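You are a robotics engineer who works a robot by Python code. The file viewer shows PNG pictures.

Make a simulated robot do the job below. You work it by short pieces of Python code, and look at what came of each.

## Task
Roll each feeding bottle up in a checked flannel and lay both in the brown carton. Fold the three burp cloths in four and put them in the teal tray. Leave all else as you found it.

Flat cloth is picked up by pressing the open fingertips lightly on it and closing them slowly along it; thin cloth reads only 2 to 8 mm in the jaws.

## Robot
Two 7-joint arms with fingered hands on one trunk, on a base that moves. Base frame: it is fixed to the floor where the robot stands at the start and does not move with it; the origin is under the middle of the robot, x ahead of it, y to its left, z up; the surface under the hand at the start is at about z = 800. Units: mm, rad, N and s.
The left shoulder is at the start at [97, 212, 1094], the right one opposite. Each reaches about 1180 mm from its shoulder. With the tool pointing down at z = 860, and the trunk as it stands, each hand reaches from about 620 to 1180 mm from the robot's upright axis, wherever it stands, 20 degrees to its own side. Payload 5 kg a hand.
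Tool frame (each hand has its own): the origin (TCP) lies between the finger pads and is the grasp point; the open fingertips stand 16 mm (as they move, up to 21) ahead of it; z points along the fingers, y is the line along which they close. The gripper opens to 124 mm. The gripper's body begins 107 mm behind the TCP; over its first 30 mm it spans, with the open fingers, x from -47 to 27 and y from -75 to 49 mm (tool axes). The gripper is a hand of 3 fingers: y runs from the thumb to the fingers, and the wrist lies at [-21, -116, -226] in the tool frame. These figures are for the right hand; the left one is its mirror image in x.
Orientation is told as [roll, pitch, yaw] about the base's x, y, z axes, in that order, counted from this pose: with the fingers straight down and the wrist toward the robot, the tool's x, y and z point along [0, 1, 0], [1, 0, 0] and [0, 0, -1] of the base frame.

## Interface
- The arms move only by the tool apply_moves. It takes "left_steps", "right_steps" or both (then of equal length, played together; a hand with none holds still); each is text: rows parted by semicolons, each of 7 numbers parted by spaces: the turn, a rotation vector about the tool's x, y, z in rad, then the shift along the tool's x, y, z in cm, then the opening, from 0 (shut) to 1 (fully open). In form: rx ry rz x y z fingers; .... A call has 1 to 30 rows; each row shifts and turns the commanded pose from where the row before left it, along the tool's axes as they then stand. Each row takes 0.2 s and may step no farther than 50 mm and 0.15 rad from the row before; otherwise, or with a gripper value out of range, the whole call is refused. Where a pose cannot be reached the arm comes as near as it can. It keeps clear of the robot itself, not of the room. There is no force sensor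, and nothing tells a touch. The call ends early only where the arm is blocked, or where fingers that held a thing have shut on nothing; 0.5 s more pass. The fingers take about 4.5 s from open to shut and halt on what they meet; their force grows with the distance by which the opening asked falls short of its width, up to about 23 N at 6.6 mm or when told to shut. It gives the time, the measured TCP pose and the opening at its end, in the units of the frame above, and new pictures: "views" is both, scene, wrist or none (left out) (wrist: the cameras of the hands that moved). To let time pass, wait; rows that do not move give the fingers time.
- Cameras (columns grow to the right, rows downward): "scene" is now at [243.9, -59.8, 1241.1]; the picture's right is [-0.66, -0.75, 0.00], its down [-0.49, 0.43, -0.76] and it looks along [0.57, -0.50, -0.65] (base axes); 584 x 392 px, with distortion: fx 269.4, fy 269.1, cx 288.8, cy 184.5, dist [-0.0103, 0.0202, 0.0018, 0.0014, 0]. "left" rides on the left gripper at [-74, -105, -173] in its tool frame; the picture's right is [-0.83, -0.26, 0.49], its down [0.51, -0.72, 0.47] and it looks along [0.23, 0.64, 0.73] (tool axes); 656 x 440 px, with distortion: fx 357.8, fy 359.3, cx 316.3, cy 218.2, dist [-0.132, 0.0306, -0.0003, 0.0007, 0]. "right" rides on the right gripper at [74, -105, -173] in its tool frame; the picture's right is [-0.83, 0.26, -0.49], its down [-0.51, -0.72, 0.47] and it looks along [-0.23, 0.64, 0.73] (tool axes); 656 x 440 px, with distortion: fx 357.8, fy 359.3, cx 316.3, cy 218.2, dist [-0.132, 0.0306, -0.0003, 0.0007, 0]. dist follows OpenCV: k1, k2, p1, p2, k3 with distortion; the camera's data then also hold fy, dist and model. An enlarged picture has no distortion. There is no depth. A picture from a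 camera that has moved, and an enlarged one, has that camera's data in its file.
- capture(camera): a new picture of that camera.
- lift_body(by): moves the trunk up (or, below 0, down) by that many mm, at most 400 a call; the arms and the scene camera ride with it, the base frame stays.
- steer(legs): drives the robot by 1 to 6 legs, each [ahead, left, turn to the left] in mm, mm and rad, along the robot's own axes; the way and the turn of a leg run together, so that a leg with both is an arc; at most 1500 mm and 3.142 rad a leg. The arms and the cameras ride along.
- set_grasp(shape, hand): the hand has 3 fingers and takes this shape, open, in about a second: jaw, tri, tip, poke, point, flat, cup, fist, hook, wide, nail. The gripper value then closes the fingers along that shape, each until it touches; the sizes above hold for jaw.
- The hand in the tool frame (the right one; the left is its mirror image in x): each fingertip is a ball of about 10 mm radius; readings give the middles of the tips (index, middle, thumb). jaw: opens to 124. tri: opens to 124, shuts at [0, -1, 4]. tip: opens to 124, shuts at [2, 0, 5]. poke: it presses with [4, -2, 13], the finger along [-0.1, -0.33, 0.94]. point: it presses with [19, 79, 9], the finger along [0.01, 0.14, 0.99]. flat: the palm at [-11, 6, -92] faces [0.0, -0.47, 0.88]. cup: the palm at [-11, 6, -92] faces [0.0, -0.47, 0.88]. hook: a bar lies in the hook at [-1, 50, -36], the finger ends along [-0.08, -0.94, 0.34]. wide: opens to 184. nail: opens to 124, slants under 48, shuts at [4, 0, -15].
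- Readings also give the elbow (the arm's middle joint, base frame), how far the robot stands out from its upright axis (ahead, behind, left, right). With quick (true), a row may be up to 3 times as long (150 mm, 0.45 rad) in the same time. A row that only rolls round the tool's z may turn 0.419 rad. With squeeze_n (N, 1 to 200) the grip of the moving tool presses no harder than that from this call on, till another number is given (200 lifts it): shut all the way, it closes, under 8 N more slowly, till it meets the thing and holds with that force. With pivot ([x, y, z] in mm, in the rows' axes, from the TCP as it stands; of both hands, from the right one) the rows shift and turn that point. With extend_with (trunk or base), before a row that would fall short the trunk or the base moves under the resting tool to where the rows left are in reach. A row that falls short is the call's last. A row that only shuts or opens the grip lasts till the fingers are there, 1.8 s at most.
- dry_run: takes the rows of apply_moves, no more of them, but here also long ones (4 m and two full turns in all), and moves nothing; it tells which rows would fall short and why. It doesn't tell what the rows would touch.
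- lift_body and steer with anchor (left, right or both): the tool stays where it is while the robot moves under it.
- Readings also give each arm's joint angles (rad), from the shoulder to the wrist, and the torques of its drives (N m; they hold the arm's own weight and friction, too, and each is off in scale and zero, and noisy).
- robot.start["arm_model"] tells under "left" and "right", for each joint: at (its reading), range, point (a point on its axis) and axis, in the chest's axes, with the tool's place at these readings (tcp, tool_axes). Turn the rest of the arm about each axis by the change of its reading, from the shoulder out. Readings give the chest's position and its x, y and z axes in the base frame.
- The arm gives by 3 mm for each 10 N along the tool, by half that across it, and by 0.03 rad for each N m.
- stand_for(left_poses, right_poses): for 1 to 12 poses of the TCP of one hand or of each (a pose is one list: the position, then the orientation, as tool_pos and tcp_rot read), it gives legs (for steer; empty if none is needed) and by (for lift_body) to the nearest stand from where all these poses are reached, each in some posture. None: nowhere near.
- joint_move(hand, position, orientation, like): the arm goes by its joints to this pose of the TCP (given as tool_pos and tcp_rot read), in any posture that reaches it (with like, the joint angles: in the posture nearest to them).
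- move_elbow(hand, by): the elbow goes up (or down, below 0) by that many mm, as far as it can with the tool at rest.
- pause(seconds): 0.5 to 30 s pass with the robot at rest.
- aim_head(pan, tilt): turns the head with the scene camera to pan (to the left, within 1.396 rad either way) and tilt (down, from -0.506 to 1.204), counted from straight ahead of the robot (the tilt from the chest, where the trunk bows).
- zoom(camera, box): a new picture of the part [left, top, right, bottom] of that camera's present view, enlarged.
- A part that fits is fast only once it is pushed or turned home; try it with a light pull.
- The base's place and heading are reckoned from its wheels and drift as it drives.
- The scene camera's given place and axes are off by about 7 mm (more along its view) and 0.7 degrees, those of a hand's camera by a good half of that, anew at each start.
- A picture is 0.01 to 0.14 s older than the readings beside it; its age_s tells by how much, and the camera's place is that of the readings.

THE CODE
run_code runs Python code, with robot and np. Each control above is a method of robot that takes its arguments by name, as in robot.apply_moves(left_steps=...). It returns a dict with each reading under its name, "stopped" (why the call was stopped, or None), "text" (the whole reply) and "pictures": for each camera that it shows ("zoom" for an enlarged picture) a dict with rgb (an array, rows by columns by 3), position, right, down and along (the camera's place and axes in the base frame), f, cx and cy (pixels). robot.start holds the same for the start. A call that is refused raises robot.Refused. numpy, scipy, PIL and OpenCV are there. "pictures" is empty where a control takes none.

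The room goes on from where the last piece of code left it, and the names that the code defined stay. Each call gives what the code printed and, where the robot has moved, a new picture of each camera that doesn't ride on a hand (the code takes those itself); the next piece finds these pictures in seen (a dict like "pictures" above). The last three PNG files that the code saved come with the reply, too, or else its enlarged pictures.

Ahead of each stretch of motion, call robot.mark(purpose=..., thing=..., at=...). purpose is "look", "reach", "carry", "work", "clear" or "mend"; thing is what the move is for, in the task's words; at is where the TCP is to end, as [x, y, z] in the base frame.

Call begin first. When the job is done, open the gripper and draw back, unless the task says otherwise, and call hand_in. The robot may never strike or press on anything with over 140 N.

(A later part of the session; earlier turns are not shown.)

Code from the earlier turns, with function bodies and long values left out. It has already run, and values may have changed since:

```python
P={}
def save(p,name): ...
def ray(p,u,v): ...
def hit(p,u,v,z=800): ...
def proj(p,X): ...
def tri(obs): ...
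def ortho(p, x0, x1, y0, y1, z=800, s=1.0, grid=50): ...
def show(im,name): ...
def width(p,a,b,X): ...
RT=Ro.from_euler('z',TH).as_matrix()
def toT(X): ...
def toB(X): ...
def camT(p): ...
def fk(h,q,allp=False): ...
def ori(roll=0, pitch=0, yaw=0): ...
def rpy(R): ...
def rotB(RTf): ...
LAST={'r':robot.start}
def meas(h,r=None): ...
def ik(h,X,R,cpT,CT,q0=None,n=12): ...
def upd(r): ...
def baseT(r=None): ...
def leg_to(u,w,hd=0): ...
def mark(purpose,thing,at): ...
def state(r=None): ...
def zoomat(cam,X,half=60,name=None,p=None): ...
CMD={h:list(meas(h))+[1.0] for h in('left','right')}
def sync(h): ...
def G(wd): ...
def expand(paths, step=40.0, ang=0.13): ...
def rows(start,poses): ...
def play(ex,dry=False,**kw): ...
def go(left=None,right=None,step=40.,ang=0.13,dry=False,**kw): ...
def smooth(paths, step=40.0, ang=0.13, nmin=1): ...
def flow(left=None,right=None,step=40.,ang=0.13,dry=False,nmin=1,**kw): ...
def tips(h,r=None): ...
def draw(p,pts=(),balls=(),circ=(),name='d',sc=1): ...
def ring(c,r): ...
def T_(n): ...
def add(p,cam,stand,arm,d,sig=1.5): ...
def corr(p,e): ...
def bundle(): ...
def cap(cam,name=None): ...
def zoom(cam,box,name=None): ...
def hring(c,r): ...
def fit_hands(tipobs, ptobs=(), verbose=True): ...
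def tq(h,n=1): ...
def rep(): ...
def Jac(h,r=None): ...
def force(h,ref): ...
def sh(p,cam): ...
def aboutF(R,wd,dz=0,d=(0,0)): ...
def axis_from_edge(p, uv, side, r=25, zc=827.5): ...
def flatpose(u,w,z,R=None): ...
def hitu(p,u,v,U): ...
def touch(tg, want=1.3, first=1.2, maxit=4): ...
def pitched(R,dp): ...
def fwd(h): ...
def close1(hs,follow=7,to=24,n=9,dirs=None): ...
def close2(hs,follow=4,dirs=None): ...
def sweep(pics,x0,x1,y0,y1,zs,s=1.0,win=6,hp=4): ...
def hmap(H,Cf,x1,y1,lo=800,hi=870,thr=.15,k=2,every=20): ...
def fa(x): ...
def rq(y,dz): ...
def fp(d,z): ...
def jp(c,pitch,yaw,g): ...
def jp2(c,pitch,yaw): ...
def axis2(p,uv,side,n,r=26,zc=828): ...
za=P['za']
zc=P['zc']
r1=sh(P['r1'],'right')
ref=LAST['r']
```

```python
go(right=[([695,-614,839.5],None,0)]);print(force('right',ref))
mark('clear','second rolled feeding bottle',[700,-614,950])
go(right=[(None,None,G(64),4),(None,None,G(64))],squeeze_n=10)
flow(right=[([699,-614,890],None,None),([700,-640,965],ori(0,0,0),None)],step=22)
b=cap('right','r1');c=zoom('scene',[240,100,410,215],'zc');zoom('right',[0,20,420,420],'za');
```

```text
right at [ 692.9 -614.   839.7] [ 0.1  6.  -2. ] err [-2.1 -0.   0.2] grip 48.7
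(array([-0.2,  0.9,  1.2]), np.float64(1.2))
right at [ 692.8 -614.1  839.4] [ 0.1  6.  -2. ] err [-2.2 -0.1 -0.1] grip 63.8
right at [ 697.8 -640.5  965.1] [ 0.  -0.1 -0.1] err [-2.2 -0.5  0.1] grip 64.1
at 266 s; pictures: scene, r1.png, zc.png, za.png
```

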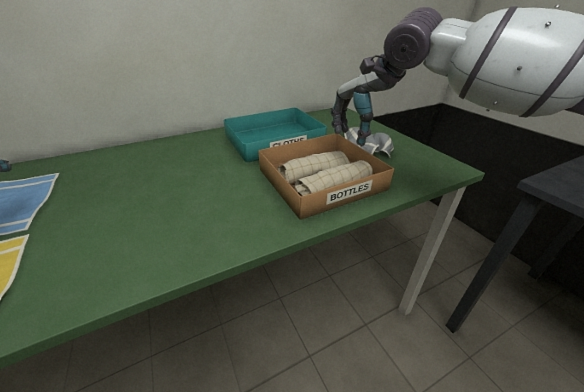

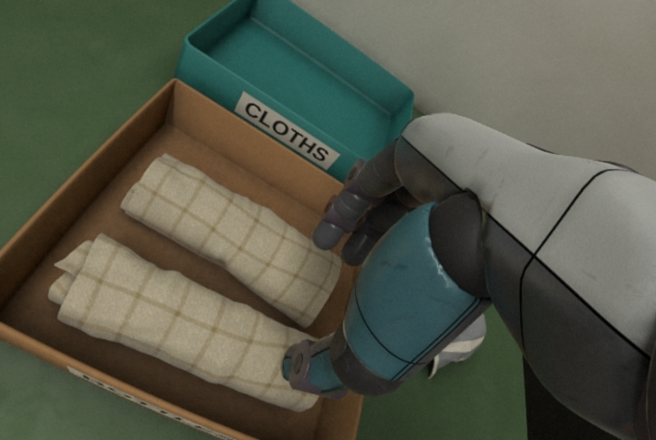

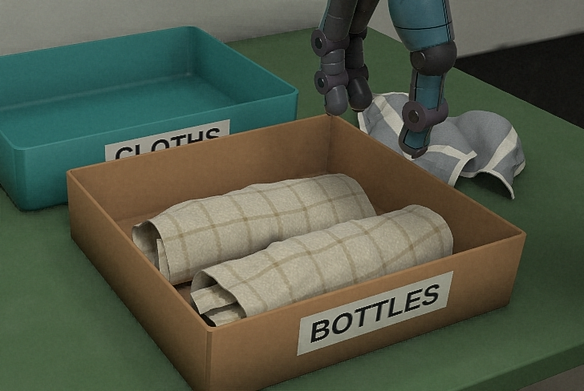

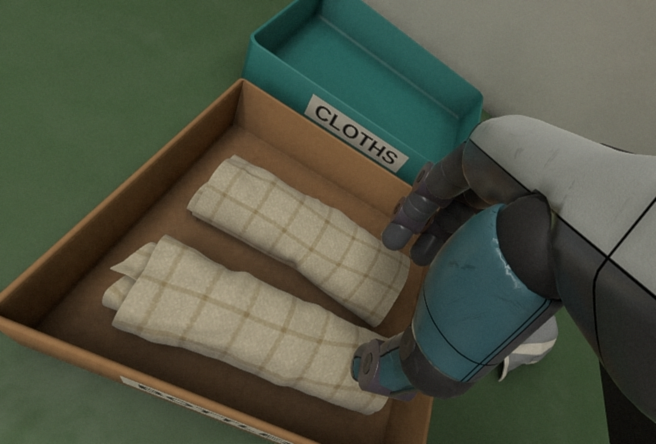

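```python
c=zoom('scene',[270,155,325,200],'zc');zoom('right',[40,130,220,330],'za');zoom('scene',[335,115,410,165],'zb');
```

```text
at 266 s; pictures: zc.png, za.png, zb.png
```

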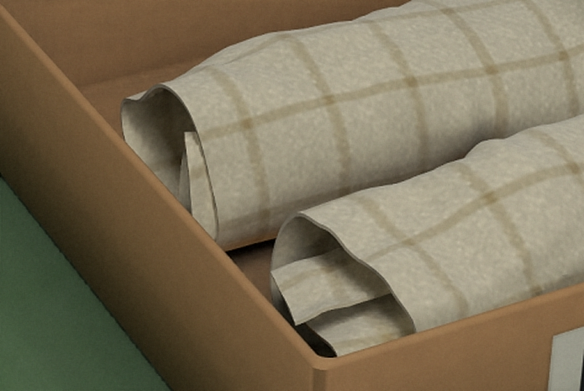

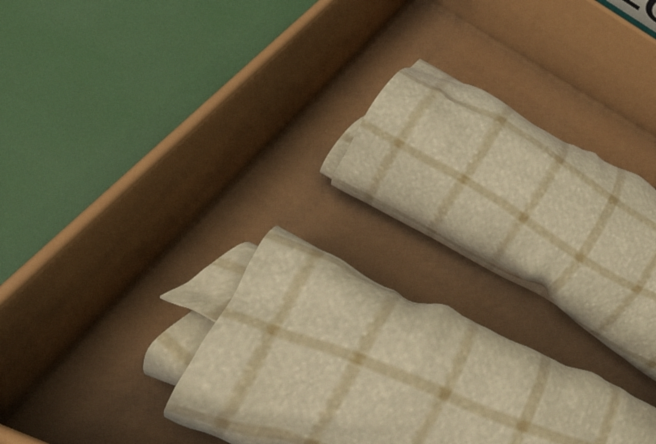

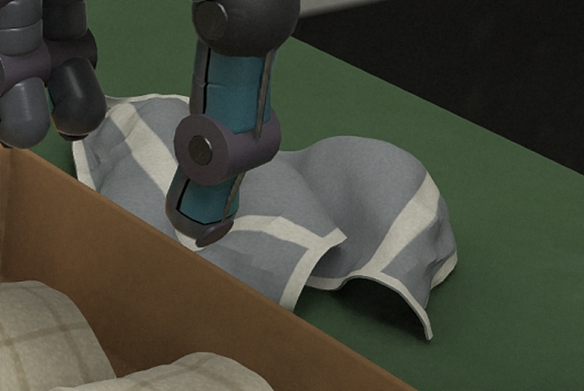

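```python
print('A',tri([(P['zb'],430,338),(sh(P['r1'],'right'),432,377)]))
mark('reach','grey burp cloth',[690,-930,960])
path=[([690,-800,975],ori(0,0,-4),None),([700,-935,960],ori(0,0,-8),G(50))]
flow(right=path,dry=True)
flow(right=path)
r=upd(robot.aim_head(pan=-0.6,tilt=0.55));state()
b=cap('right','r1');zoomat('scene',[790,-850,830],48,'zb');zoomat('right',[790,-850,830],170,'za');
```

```text
A (array([ 752.25, -876.87,  803.72]), [1.7, 1.7])
8 rows: every row is in reach
right fingertips at the last pose, as now bent (base frame): [[441.0, -1106.0, 955.0], [431.0, -1128.0, 955.0], [360.0, -1078.0, 956.0]]
right at [ 697.4 -935.2  959.8] [ 0.1  0.  -8.1] err [-2.6 -0.2 -0.2] grip 50.8
left [830.2 197.3 884.3] [  0.1 -14.  -42.1] grip 0.0 flat q [ 2.25  1.03 -1.7   1.36  2.11 -0.71 -0.66] elbow [ 291.  431. 1106.]
right [ 697.4 -935.3  959.5] [ 0.  -0.1 -8.1] grip 50.2 jaw q [ 2.25  1.34 -1.44  1.21  1.51 -1.1   0.  ] elbow [ 155. -842. 1107.]
t 269.5 base (array([ -86.99, -169.36]), np.float64(-0.004402838989451652)) chest [  -2. -173. 1106.]
at 270 s; pictures: scene, r1.png, zb.png, za.png
```

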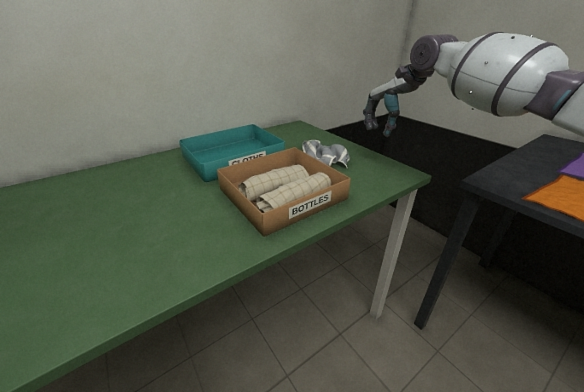

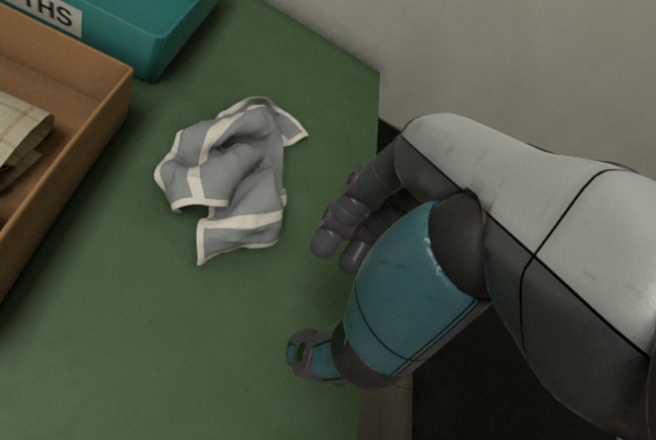

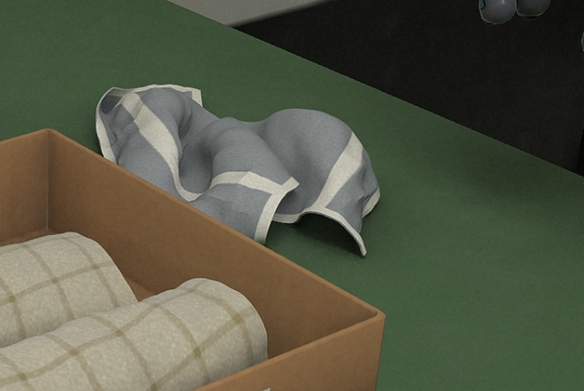

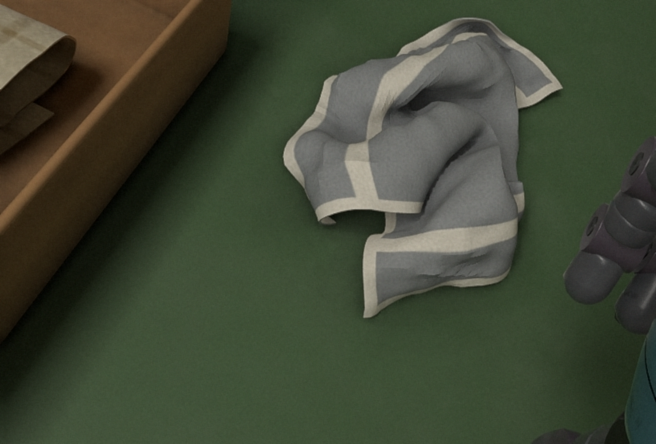

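```python
za=sh(P['za'],'right');zb=P['zb']
for n,a,b in[('A',(366,317),(364,255)),('stripe@edge',(378,244),(326,208)),('arch edge',(364,240),(320,213)),('stripe far',(505,230),(355,148)),('B fold',(424,211),(297,184)),('stripeB@edge',(367,203),(276,190)),('long edge',(507,280),(379,200)),('valley',(386,222),(290,222))]:
    print(n,tri([(za,*a),(zb,*b)]))
H,Cf,S=sweep([za,zb],720,980,-1000,-760,np.arange(800,885,1.5),s=1,win=7)
show(np.hstack([hmap(H,Cf,980,-760,hi=880),ortho(za,720,980,-1000,-760,z=825,s=2,grid=20)]),'h')
```

```text
A (array([ 750.87, -875.04,  802.07]), [2.0, 2.0])
stripe@edge (array([ 779.6 , -865.94,  825.06]), [0.6, 0.6])
arch edge (array([ 777.99, -858.8 ,  824.91]), [1.2, 1.2])
stripe far (array([ 819.25, -929.65,  831.84]), [0.7, 0.7])
B fold (array([ 818.17, -882.21,  819.56]), [1.8, 1.8])
stripeB@edge (array([ 802.26, -850.54,  829.49]), [3.2, 3.2])
long edge (array([ 812.3 , -950.38,  792.82]), [0.9, 0.9])
valley (array([ 808.43, -866.61,  803.71]), [0.6, 0.6])
at 270 s; pictures: h.png
```

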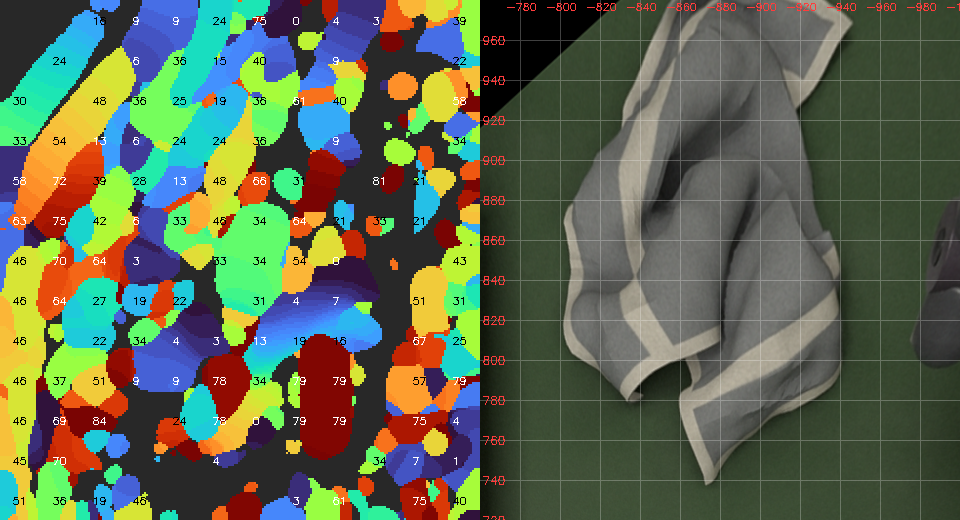

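```python
Rq=ori(0,-3,15);gq=np.array([781,-879,824.])
mark('reach','grey burp cloth',gq)
path=[([765,-893,900],ori(0,-2,11),G(40)),(gq+[0,0,25],Rq,G(36)),(gq,Rq,G(36))]
flow(right=path,step=18,dry=True)
flow(right=path,step=18);ref=LAST['r']
zoom('right',[170,150,420,400],'za');zoomat('scene',[790,-870,830],40,'zb');
```

```text
10 rows: every row is in reach
right fingertips at the last pose, as now bent (base frame): [[527.0, -1058.0, 820.0], [526.0, -1082.0, 821.0], [457.0, -1065.0, 819.0]]
right at [ 779.  -879.5  823.2] [ 0.3 -2.9 15. ] err [-2.  -0.5 -0.8] grip 37.1
at 272 s; pictures: scene, za.png, zb.png
```

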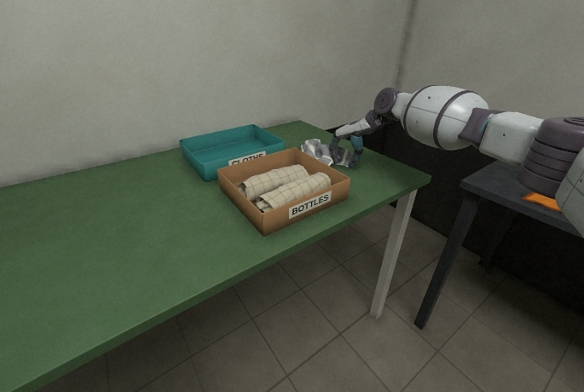

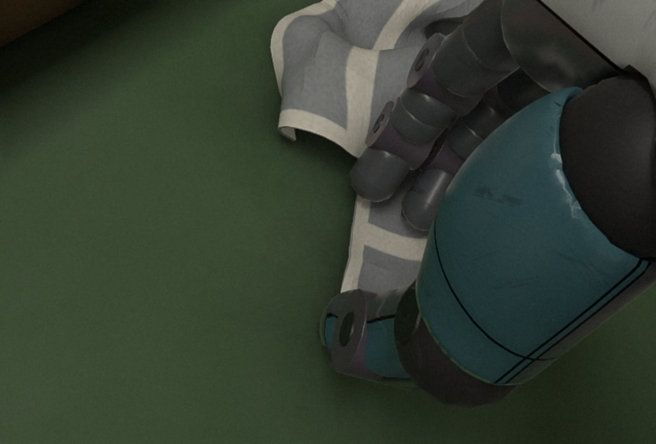

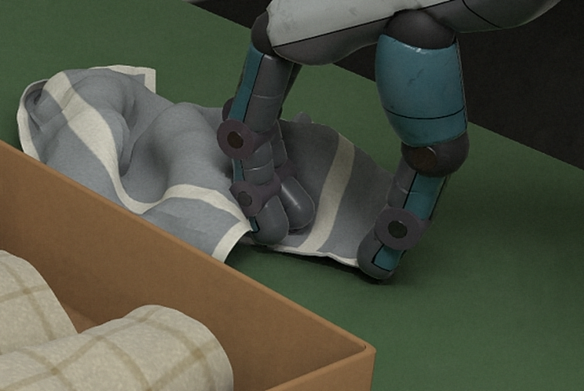

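```python
def settle(hs,ref,want=1.3,maxit=4):
    for it in range(maxit):
        mv={}
        for h in hs:
            X,_=meas(h);e=X[2]-CMD[h][0][2];print('  ',h,'z',X[2].round(1),'err',round(e,1),'F',force(h,ref)[1])
            if e<0.7: mv[h]=[(CMD[h][0]-[0,0,min(2.2,max(0.7,want-e+(0.6 if e<.3 else 0)))],None,None)]
            elif e>2.4: mv[h]=[(CMD[h][0]+[0,0,e-want],None,None)]
        if not mv: break
        go(**mv)
go(right=[([783,-879,821.3],None,None)]);settle(['right'],ref,want=1.0)
close1(['right'],follow=3,to=16,n=7)
zoom('right',[170,150,420,400],'za');zoomat('scene',[790,-870,830],40,'zb');
```

```text
right at [ 779.8 -879.1  823. ] [ 0.2 -2.8 14.9] err [-3.2 -0.1  1.7] grip 37.4
   right z 823.0 err 1.7 F 0.8
right at [ 782.5 -878.5  822.4] [-0.1 -3.3 15. ] err [-3.4 -0.3  1.3] grip 26.4
right [[7.9, 18.1, 4.2], [-14.7, 21.5, 3.7], [0.8, -20.9, 2.7]]
at 274 s; pictures: scene, za.png, zb.png
```

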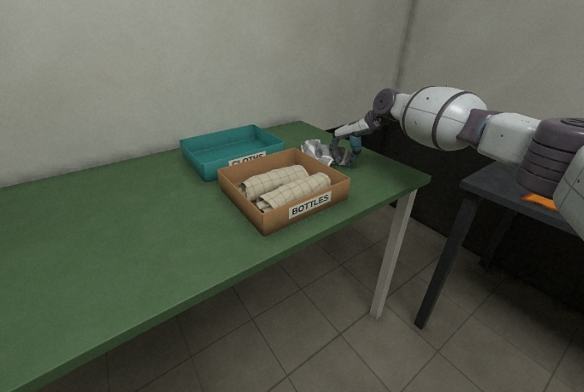

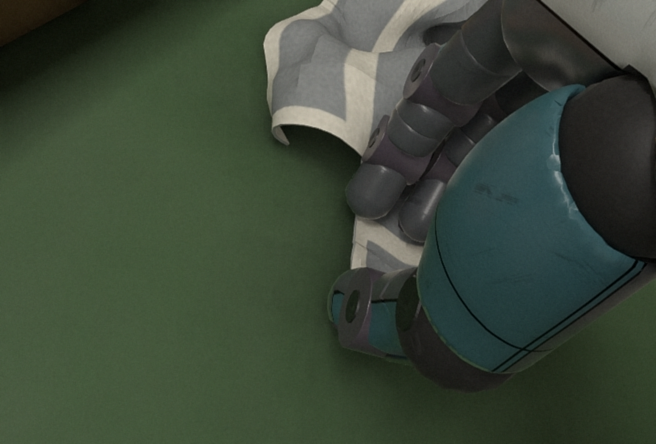

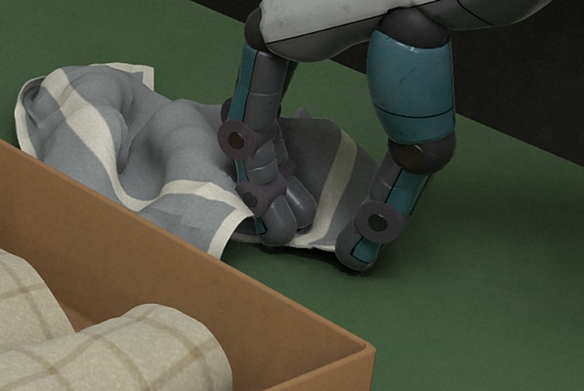

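```python
mark('mend','grey burp cloth',[800,-925,880])
flow(right=[([783,-879,835],None,G(30)),([772,-935,885],ori(0,-2,24),G(50))],step=14)
za=sh(zoom('right',[100,100,420,400],'za'),'right');zb=zoomat('scene',[810,-890,830],40,'zb')
show(ortho(za,720,980,-1000,-760,z=825,s=2,grid=20),'h')
```

```text
right at [ 769.9 -935.4  883.9] [ 0.2 -1.7 24. ] err [-2.1 -0.4 -1.1] grip 47.3
at 276 s; pictures: scene, za.png, zb.png, h.png
```

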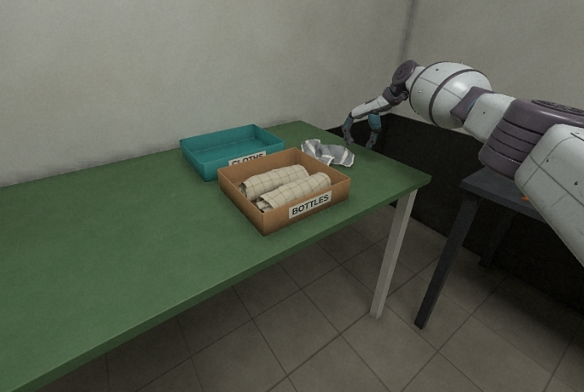

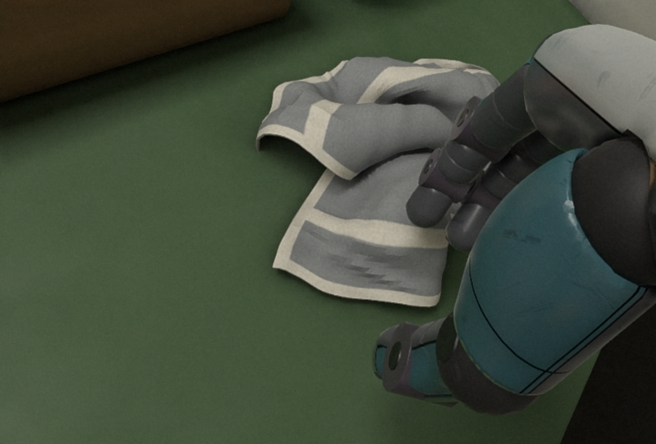

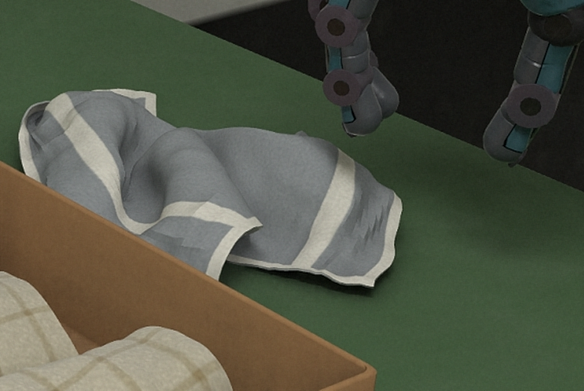

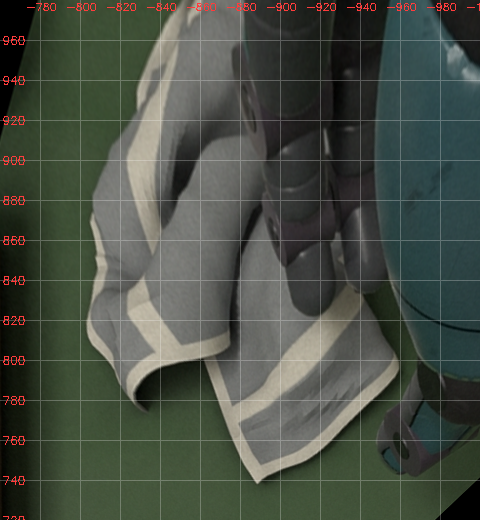

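```python
za=sh(P['za'],'right');zb=P['zb']
pts={}
for n,a,b in[('A',(273,267),(374,287)),('ridge@edge',(437,304),(401,199)),('ridge@stripe',(441,238),(346,151)),('stripe@edge',(302,216),(303,263)),('edge mid',(345,297),(393,250))]:
    pts[n]=tri([(za,*a),(zb,*b)]);print(n,pts[n])
for uv in[(300,135),(250,128),(215,131)]: print(hit(zb,*uv,832))
```

```text
A (array([ 748.01, -886.21,  807.01]), [1.0, 1.0])
ridge@edge (array([ 805.24, -962.41,  812.98]), [0.5, 0.5])
ridge@stripe (array([ 819.45, -933.92,  840.72]), [1.7, 1.7])
stripe@edge (array([ 781.49, -872.41,  808.69]), [2.8, 2.8])
edge mid (array([ 768.91, -922.37,  807.64]), [2.1, 2.1])
[ 865.43 -945.22  832.  ]
[ 887.88 -929.55  832.  ]
[ 895.62 -911.09  832.  ]
at 276 s; pictures: none, as the robot has not moved
```

```python
Rq=ori(0,0,-72);gq=np.array([830,-930,829.])
mark('reach','grey burp cloth',gq)
path=[([815,-932,893],ori(0,0,-40),G(54)),(gq+[0,0,50],Rq,G(54)),(gq,Rq,G(54))]
flow(right=path,step=18,ang=.14,dry=True)
flow(right=path,step=18,ang=.14)
zoomat('scene',[810,-890,830],40,'zb');
go(right=[(None,None,G(10),8),(None,None,0)],squeeze_n=9);rep()
zoom('right',[150,130,450,420],'za');zoomat('scene',[810,-890,830],40,'zc');
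```

```text
15 rows: every row is in reach
right fingertips at the last pose, as now bent (base frame): [[535.0, -1164.0, 823.0], [511.0, -1165.0, 823.0], [524.0, -1094.0, 824.0]]
right at [ 827.9 -930.7  827.6] [  0.1   0.1 -72. ] err [-2.1 -0.7 -1.4] grip 52.8
right at [ 827.3 -930.5  828.3] [  0.1   0.1 -72. ] err [-2.7 -0.5 -0.7] grip 18.3
left [40.22 -2.02 18.8  -0.29  0.91  1.2  -0.04] [[-16.6, 118.8, -30.2], [15.7, 131.3, -23.9], [-50.7, 68.3, -57.6]]
right [47.97 -1.53  7.85 -5.21 -1.42  0.66  0.21] [[8.1, 12.7, 2.9], [-14.7, 16.9, 2.4], [0.9, -11.3, 1.1]]
at 283 s; pictures: scene, zb.png, za.png, zc.png
```

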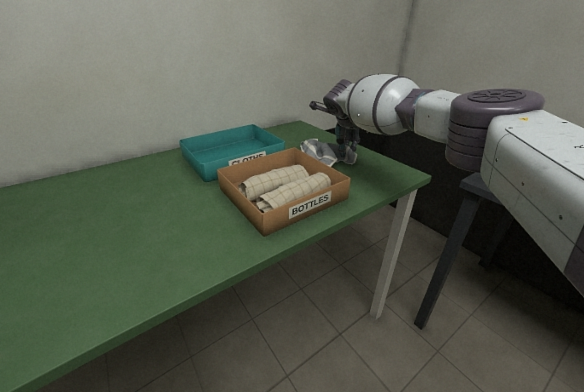

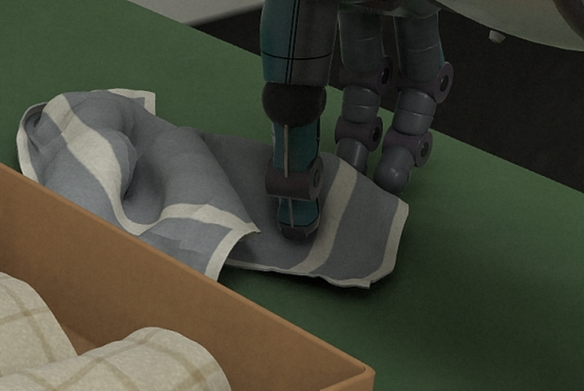

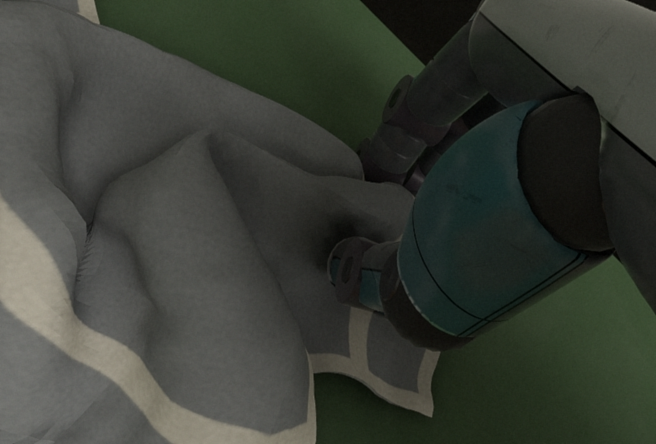

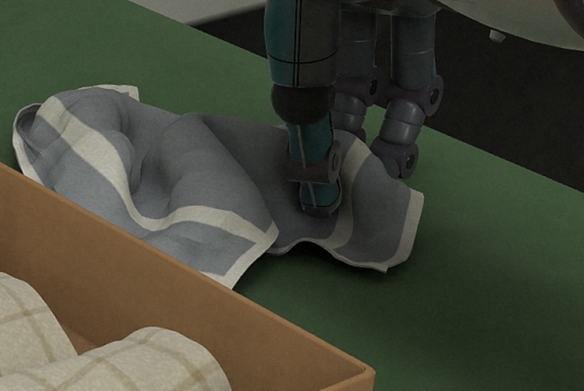

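```python
go(right=[(None,None,0)],squeeze_n=15)
mark('carry','grey burp cloth',[800,-250,1150])
path=[([825,-925,900],None,0),([790,-900,1040],ori(8,-8,-55),0),([750,-850,1190],ori(15,-20,-30),0)]
flow(right=path,step=35,dry=True)
r=flow(right=path,step=35);state()
cap('right','r1');zoom('scene',[230,0,450,190],'zc');
```

```text
right at [ 827.3 -930.5  828.4] [  0.1   0.1 -72. ] err [-2.7 -0.5 -0.6] grip 14.2
11 rows: every row is in reach
right fingertips at the last pose, as now bent (base frame): [[486.0, -1032.0, 1193.0], [473.0, -1051.0, 1187.0], [467.0, -1022.0, 1185.0]]
right at [ 748.3 -850.2 1189.5] [ 14.8 -19.9 -29.9] err [-1.7 -0.2 -0.5] grip 6.1
left [830.3 197.5 884.2] [  0.1 -14.  -42.1] grip 0.0 flat q [ 2.25  1.04 -1.7   1.36  2.11 -0.71 -0.65] elbow [ 291.  431. 1106.]
right [ 748.3 -850.2 1189.5] [ 14.8 -19.9 -29.9] grip 6.1 jaw q [ 2.62  1.32 -1.55  1.43  1.23 -1.06  0.7 ] elbow [ 153. -838. 1160.]
t 286.9 base (array([ -87.01, -169.26]), np.float64(-0.004402838989451652)) chest [  -2. -172. 1106.]
at 288 s; pictures: scene, r1.png, zc.png
```

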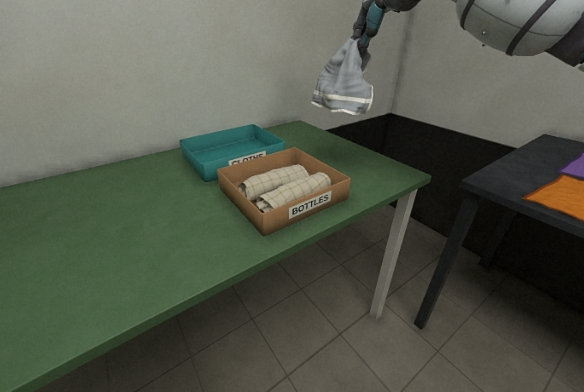

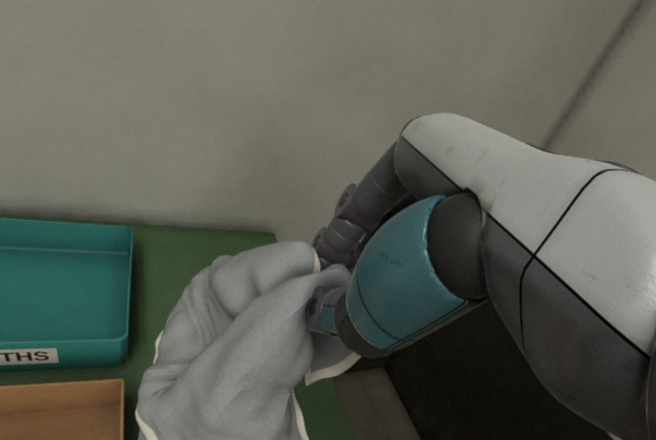

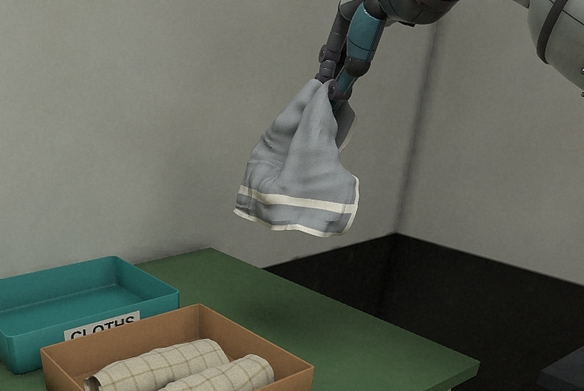

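```python
path=[([790,-600,1170],ori(15,-18,-25),0),([820,-260,1110],ori(12,-15,-20),0)]
flow(right=path,step=42,dry=True)
flow(right=path,step=42)
r=upd(robot.aim_head(pan=-0.05,tilt=0.45))
r=upd(robot.set_grasp(shape='jaw',hand='left'));CMD['left'][2]=1.0;state()
cap('right','r1');cap('left','l1');zoomat('scene',[820,-260,1000],90,'zc');
```

```text
15 rows: every row is in reach
right fingertips at the last pose, as now bent (base frame): [[723.0, -484.0, 1110.0], [710.0, -504.0, 1105.0], [703.0, -478.0, 1105.0]]
right at [ 818.7 -259.8 1109.5] [ 11.9 -15.1 -19.9] err [-1.3  0.2 -0.5] grip 5.2
left [830.5 197.5 884. ] [  0.1 -14.  -42.1] grip 116.9 jaw q [ 2.25  1.04 -1.7   1.36  2.11 -0.71 -0.66] elbow [ 291.  431. 1106.]
right [ 818.8 -259.6 1109.4] [ 11.9 -15.1 -19.9] grip 5.2 jaw q [ 2.54  0.62 -1.63  1.69  0.99 -1.35  1.52] elbow [ 398. -634. 1232.]
t 297.1 base (array([ -86.99, -169.36]), np.float64(-0.004402838989451652)) chest [  -2. -172. 1106.]
at 300 s; pictures: scene, r1.png, l1.png, zc.png
```

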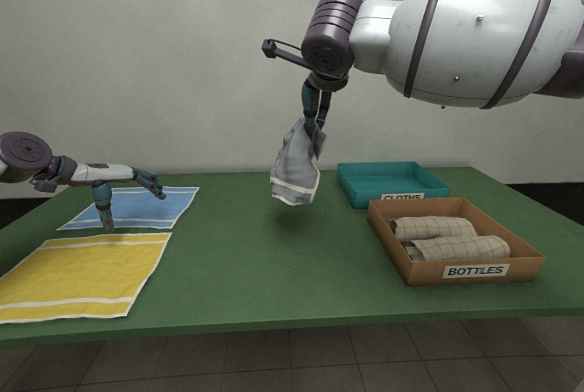

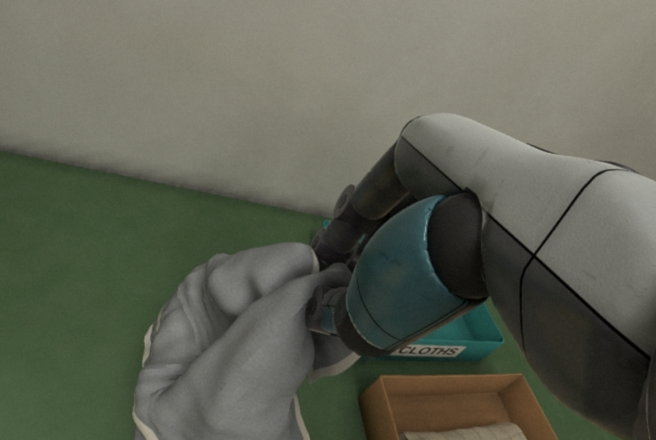

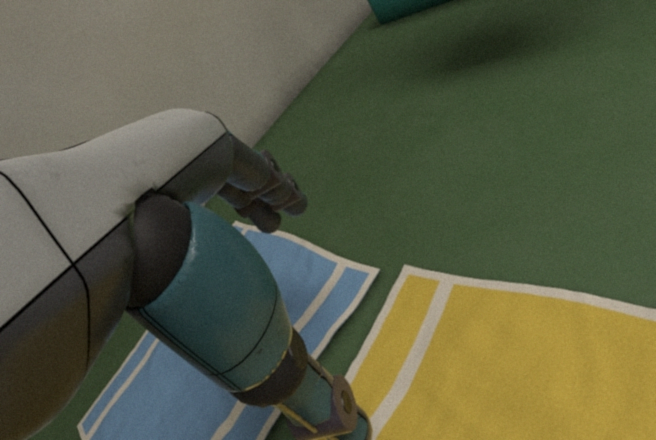

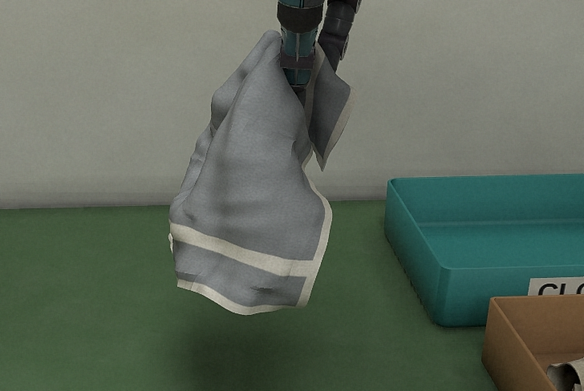

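```python
mark('carry','grey burp cloth',[970,-200,850])
path=[([760,-215,1075],ori(4,-6,35),0),([725,-190,1040],ori(0,0,75),0),([770,-190,985],ori(0,0,78),0),([870,-190,905],ori(0,0,78),0),([960,-190,860],ori(0,0,78),0)]
flow(right=path,step=30,ang=.14,dry=True)
flow(right=path[:2],step=30,ang=.14)
zoomat('scene',[720,-200,930],110,'za');
flow(right=path[2:],step=25)
r=upd(robot.aim_head(pan=0.0,tilt=0.62))
cap('right','r1');cap('left','l1');zoomat('scene',[820,-200,820],100,'zc');
```

```text
22 rows: right hand would fall short: row 22 (row 22: the arm is stretched; short by 25.0 mm and 0.0 rad; the last pose is in reach with the trunk moved by -150.0 mm; with extend_with the robot looks for a place from which the rows are in reach)
right fingertips at the last pose, as now bent (base frame): [[860.0, -444.0, 854.0], [882.0, -455.0, 855.0], [857.0, -465.0, 857.0]]
right at [ 723.8 -189.5 1039.6] [ 0.  -0.1 75. ] err [-1.2  0.5 -0.4] grip 5.2
right at [ 935.  -191.6  867.7] [ 0.1  0.  77.9] err [-25.   -1.6   7.7] grip 5.2
at 313 s; pictures: scene, r1.png, l1.png, zc.png
```

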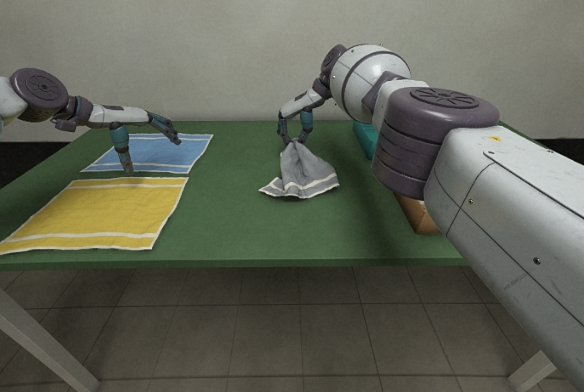

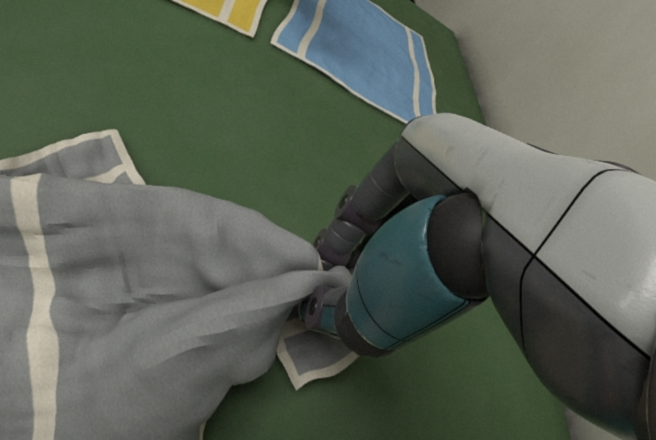

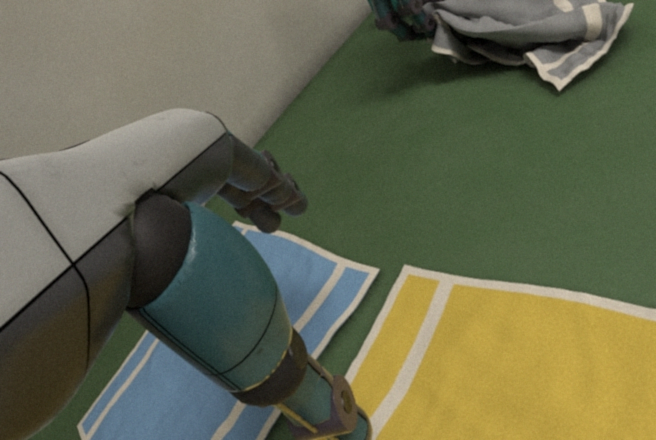

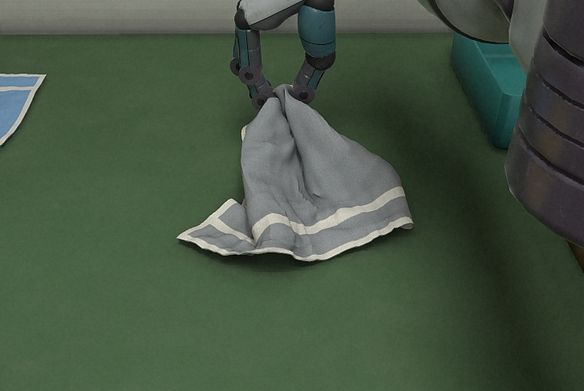

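```python
print(LAST['r']['text'][-700:])
r=robot.dry_run(right_steps='0 0 0 0 0 0 0');print(r['text'],tips('right')@RT.T)
```

```text
0.06]
left_elbow: [403.0, 328.8, 1106.9]
right_tool_pos: [841.1, -450.8, 867.9]
right_tcp_rot: [0.002, -0.004, 1.068]
right_grip_width: 5.2
right_shape: jaw
right_fingertips: [[7.7, 9.3, 4.4], [-15.4, 10.6, 3.1], [0.7, -9.9, 2.2]]
right_joint angles: [2.185, -0.023, -1.517, 0.136, 2.133, -1.356, -1.274]
right_joint torques: [63.02, 0.54, 3.05, 0.26, 1.55, 0.29, 0.25]
right_elbow: [372.1, -466.9, 1095.1]
trunk travel left (down, up): [-286.0, 278.0]
robot x, y, heading: [-132.0, -137.1, -0.296]
stands out: [1070.0, 300.0, 680.0, 280.0]
chest position: [-52.2, -164.6, 1108.2]
chest axes: [[0.7771, -0.2376, -0.5828], [0.2923, 0.9563, 0.0], [0.5574, -0.1704, 0.8126]]
head pan, tilt: [0.0, 0.621]
every row is in reach
right fingertips at the last pose, as now bent (base frame): [[838.0, -438.0, 865.0], [859.0, -450.0, 866.0], [835.0, -459.0, 867.0]] [[ 838.84 -438.92  863.55]
 [ 859.7  -448.92  864.81]
 [ 835.72 -459.13  865.66]]
at 315 s; pictures: scene
```

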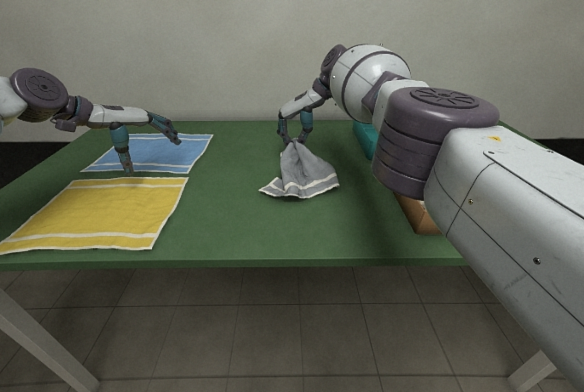

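```python
sync('right')
_play=play
def play(ex,dry=False,**kw):
    if dry: return _play(ex,dry=True)
    hs=list(ex);r=robot.dry_run(**{h+'_steps':rows(CMD[h],ex[h][:30]) for h in hs})
    if 'every row is in reach' not in r['text']: raise RuntimeError(r['text'])
    r=_play(ex,**kw)
    for h in hs:
        if np.linalg.norm(meas(h)[0]-CMD[h][0])>14: print('FAR OFF',h);sync(h)
    return r
mark('clear','grey burp cloth',[860,-260,930])
go(right=[([926,-191,852],None,0),(None,None,G(40),7),(None,None,G(40))],squeeze_n=15)
pR=[([918,-195,905],ori(0,0,72),G(50)),([800,-330,930],ori(0,-2,35),G(58)),([730,-380,915],ori(0,-2,20),G(58))]
pL=[([815,170,895],ori(0,-12,-38),G(110)),([760,80,910],ori(0,-6,-25),G(80)),([715,0,915],ori(0,-2,-15),G(58))]
mark('reach','corners of the grey burp cloth',[730,-380,915])
flow(left=pL,right=pR,step=30,ang=.14)
r1=sh(cap('right','r1'),'right');l1=sh(cap('left','l1'),'left');zc=zoomat('scene',[820,-200,820],80,'zc');
```

```text
right at [ 925.3 -191.2  852.1] [ 0.1 -0.2 77.9] err [-0.7 -0.2  0.1] grip 38.6
left at [714.7  -4.1 915.2] [  0.   -2.1 -15.1] err [-0.3 -4.1  0.2] grip 57.4
right at [ 729.7 -381.6  916.5] [-0.3 -1.8 20. ] err [-0.3 -1.6  1.5] grip 56.3
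at 323 s; pictures: scene, r1.png, l1.png, zc.png
```

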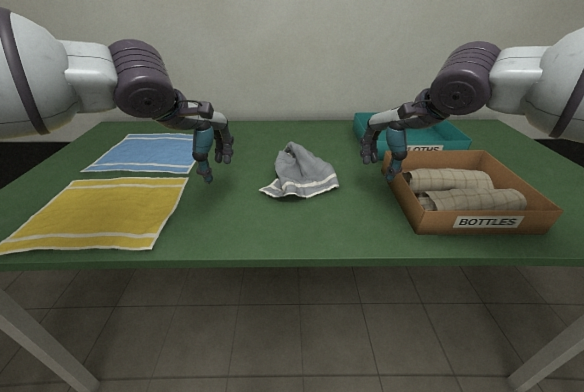

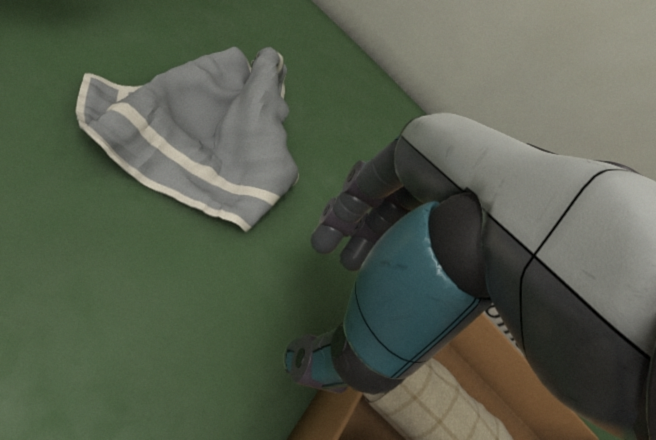

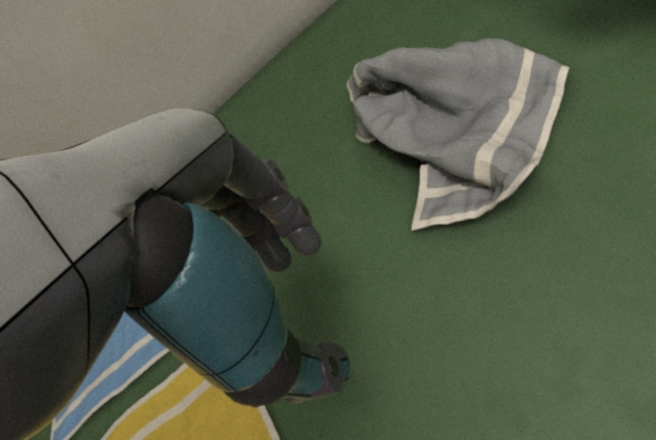

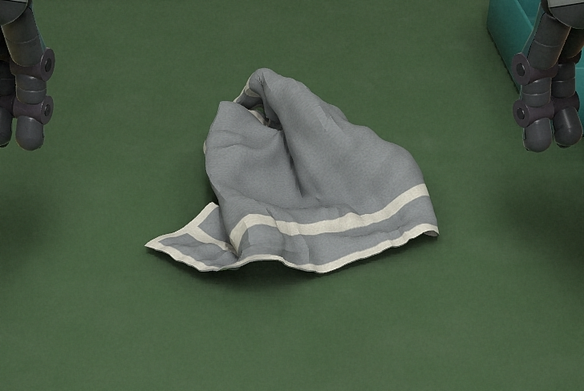

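```python
zl=sh(zoom('left',[380,110,580,250],'zl'),'left');zr=sh(zoom('right',[50,30,310,250],'zr'),'right')
print('C',tri([(zc,145,245),(l1,412,230),(r1,84,73)]),'short',tri([(zc,212,203),(l1,422,165),(r1,140,86)]),'long',tri([(zc,205,271),(l1,478,216),(r1,79,122)]),'Bfold',tri([(zc,438,235),(l1,569,67),(r1,248,230)]))
show(np.hstack([ortho(zl,680,900,-320,-60,z=806,s=2,grid=20),ortho(zc,680,900,-320,-60,z=806,s=2,grid=20)]),'h')
```

```text
C (array([772.5 , -88.88, 807.91]), [1.6, 0.8, 1.3]) short (array([ 802.18, -137.31,  825.5 ]), [1.7, 2.9, 3.9]) long (array([ 738.85, -136.1 ,  806.16]), [4.5, 1.1, 4.9]) Bfold (array([ 787.16, -310.64,  807.38]), [1.4, 1.2, 1.3])
at 323 s; pictures: zl.png, zr.png, h.png
```

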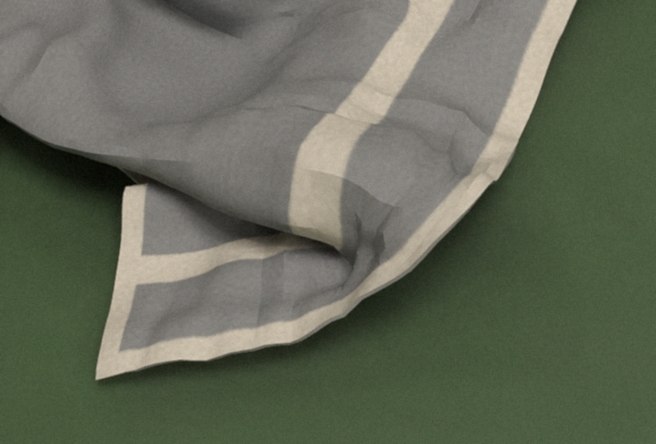

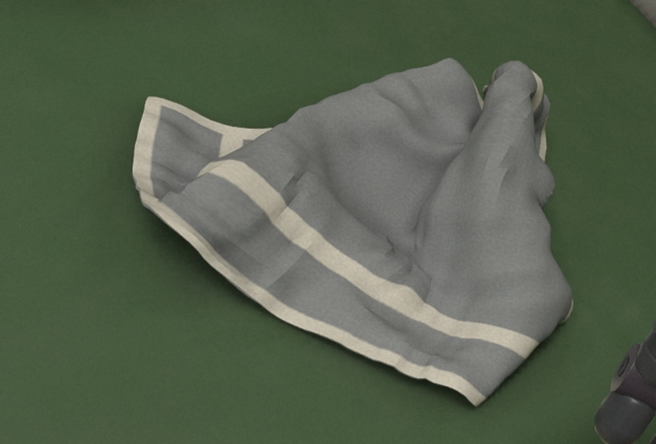

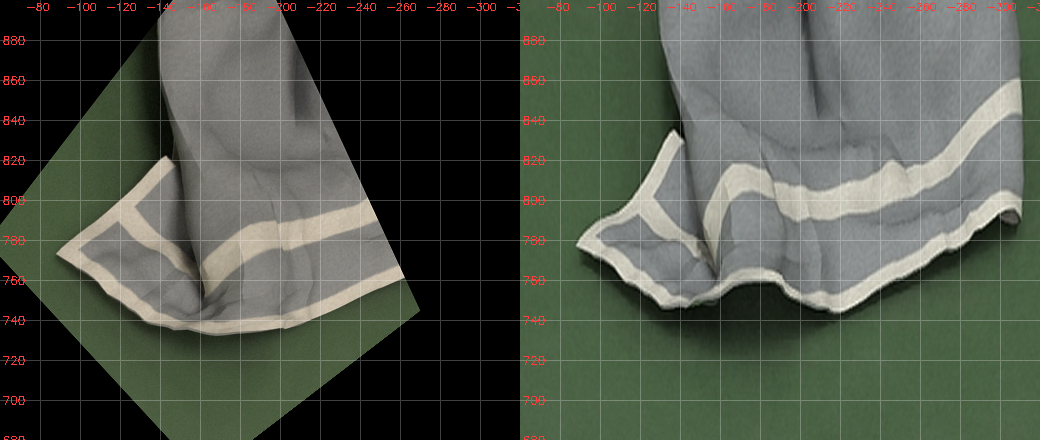

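```python
RL=ori(0,-1.4,-88)
mark('reach','corner of the grey burp cloth',[768,-121,816])
flow(left=[([750,-75,885],ori(0,-1.4,-60),G(42)),([768,-117,845],RL,G(36)),([768,-119,826],RL,G(36))],step=20,ang=.14)
ref=LAST['r']
go(left=[([768,-121,819],None,None),([768,-121,815.5],None,None,2)]);settle(['left'],ref,want=1.3)
zoomat('scene',[775,-125,815],40,'za')
mark('work','corner of the grey burp cloth',[768,-125,815])
go(left=[(CMD['left'][0]+fwd('left')*4-[0,0,.2],pitched(CMD['left'][1],-0.5),G(14),7)],squeeze_n=5);rep()
zoomat('scene',[775,-125,815],40,'zb');zoomat('right',[775,-125,815],80,'zc');
```

```text
left at [ 767.7 -121.4  825.5] [ -0.   -1.6 -88. ] err [-0.3 -2.4 -0.5] grip 36.5
left at [ 767.6 -123.2  815.1] [ -0.   -1.6 -88. ] err [-0.4 -2.2 -0.4] grip 36.5
   left z 815.1 err -0.4 F -0.0
left at [ 767.4 -123.   814.4] [  0.1  -1.6 -88. ] err [-0.6 -2.   1.1] grip 36.5
   left z 814.4 err 1.1 F 1.5
left at [ 768.2 -128.   813.8] [ -0.   -2.1 -88. ] err [ 0.1 -3.   0.7] grip 27.8
left [48.11  1.14 18.5   1.12  0.93  0.6  -0.07] [[-8.4, 20.9, 3.8], [15.7, 21.9, 3.6], [-0.2, -19.7, 1.9]]
right [42.35 -8.23 13.67 -5.07 -0.71  1.44  0.22] [[9.2, 37.5, 4.8], [-16.2, 38.3, 5.4], [-0.3, -40.3, 3.7]]
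at 330 s; pictures: scene, za.png, zb.png, zc.png
```

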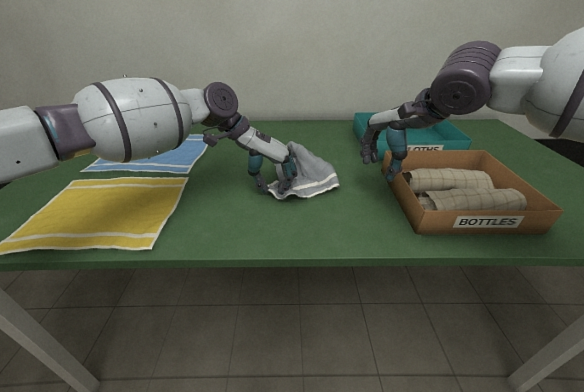

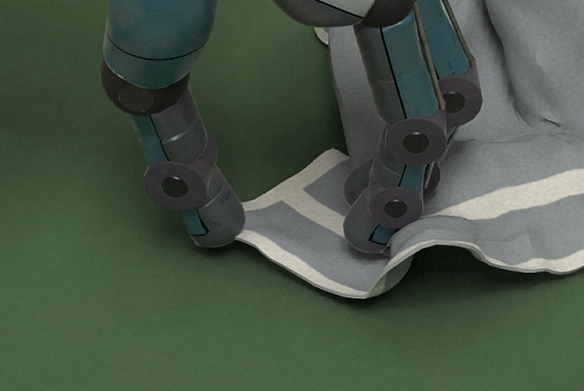

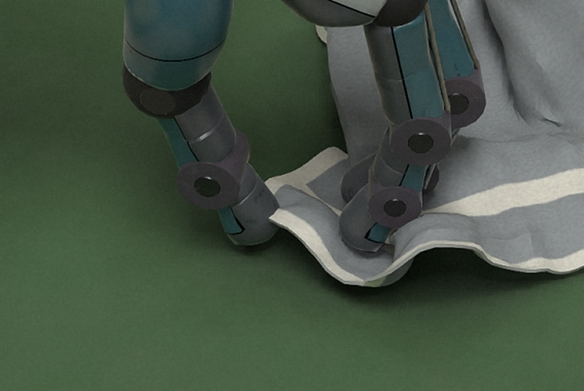

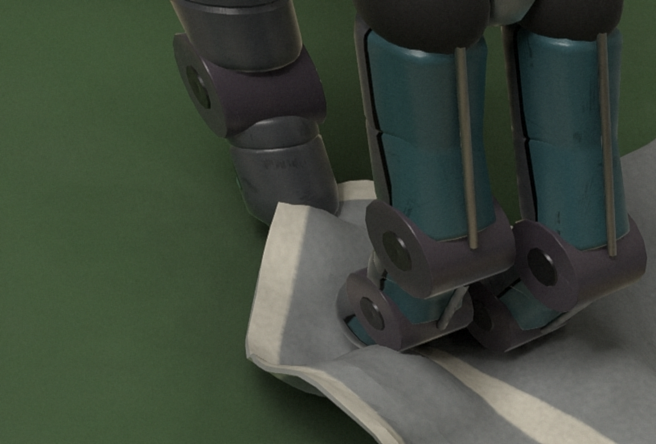

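```python
close2(['left'],follow=4)
zoomat('scene',[775,-125,815],40,'za')
go(left=[(None,None,0)],squeeze_n=14);rep()
zoomat('scene',[775,-125,815],40,'zb');zoomat('right',[775,-125,815],80,'zc');
```

```text
left at [ 768.  -131.7  812.4] [  0.   -2.6 -88. ] err [-0.3 -2.7  0.5] grip 8.4
left [[-8.2, 11.6, 3.8], [15.1, 10.6, 3.3], [-1.3, -9.0, 2.2]]
left at [ 767.9 -131.5  812.5] [  0.   -2.6 -88. ] err [-0.4 -2.5  0.6] grip 5.8
left [46.03  0.23 17.29  0.79  0.84  0.4  -0.06] [[-7.9, 9.9, 3.9], [16.4, 8.9, 3.2], [-1.0, -7.5, 2.0]]
right [42.16 -8.03 13.35 -4.72 -0.73  1.27  0.28] [[9.2, 37.5, 4.8], [-16.2, 38.3, 5.4], [-0.3, -40.3, 3.7]]
at 333 s; pictures: scene, za.png, zb.png, zc.png
```

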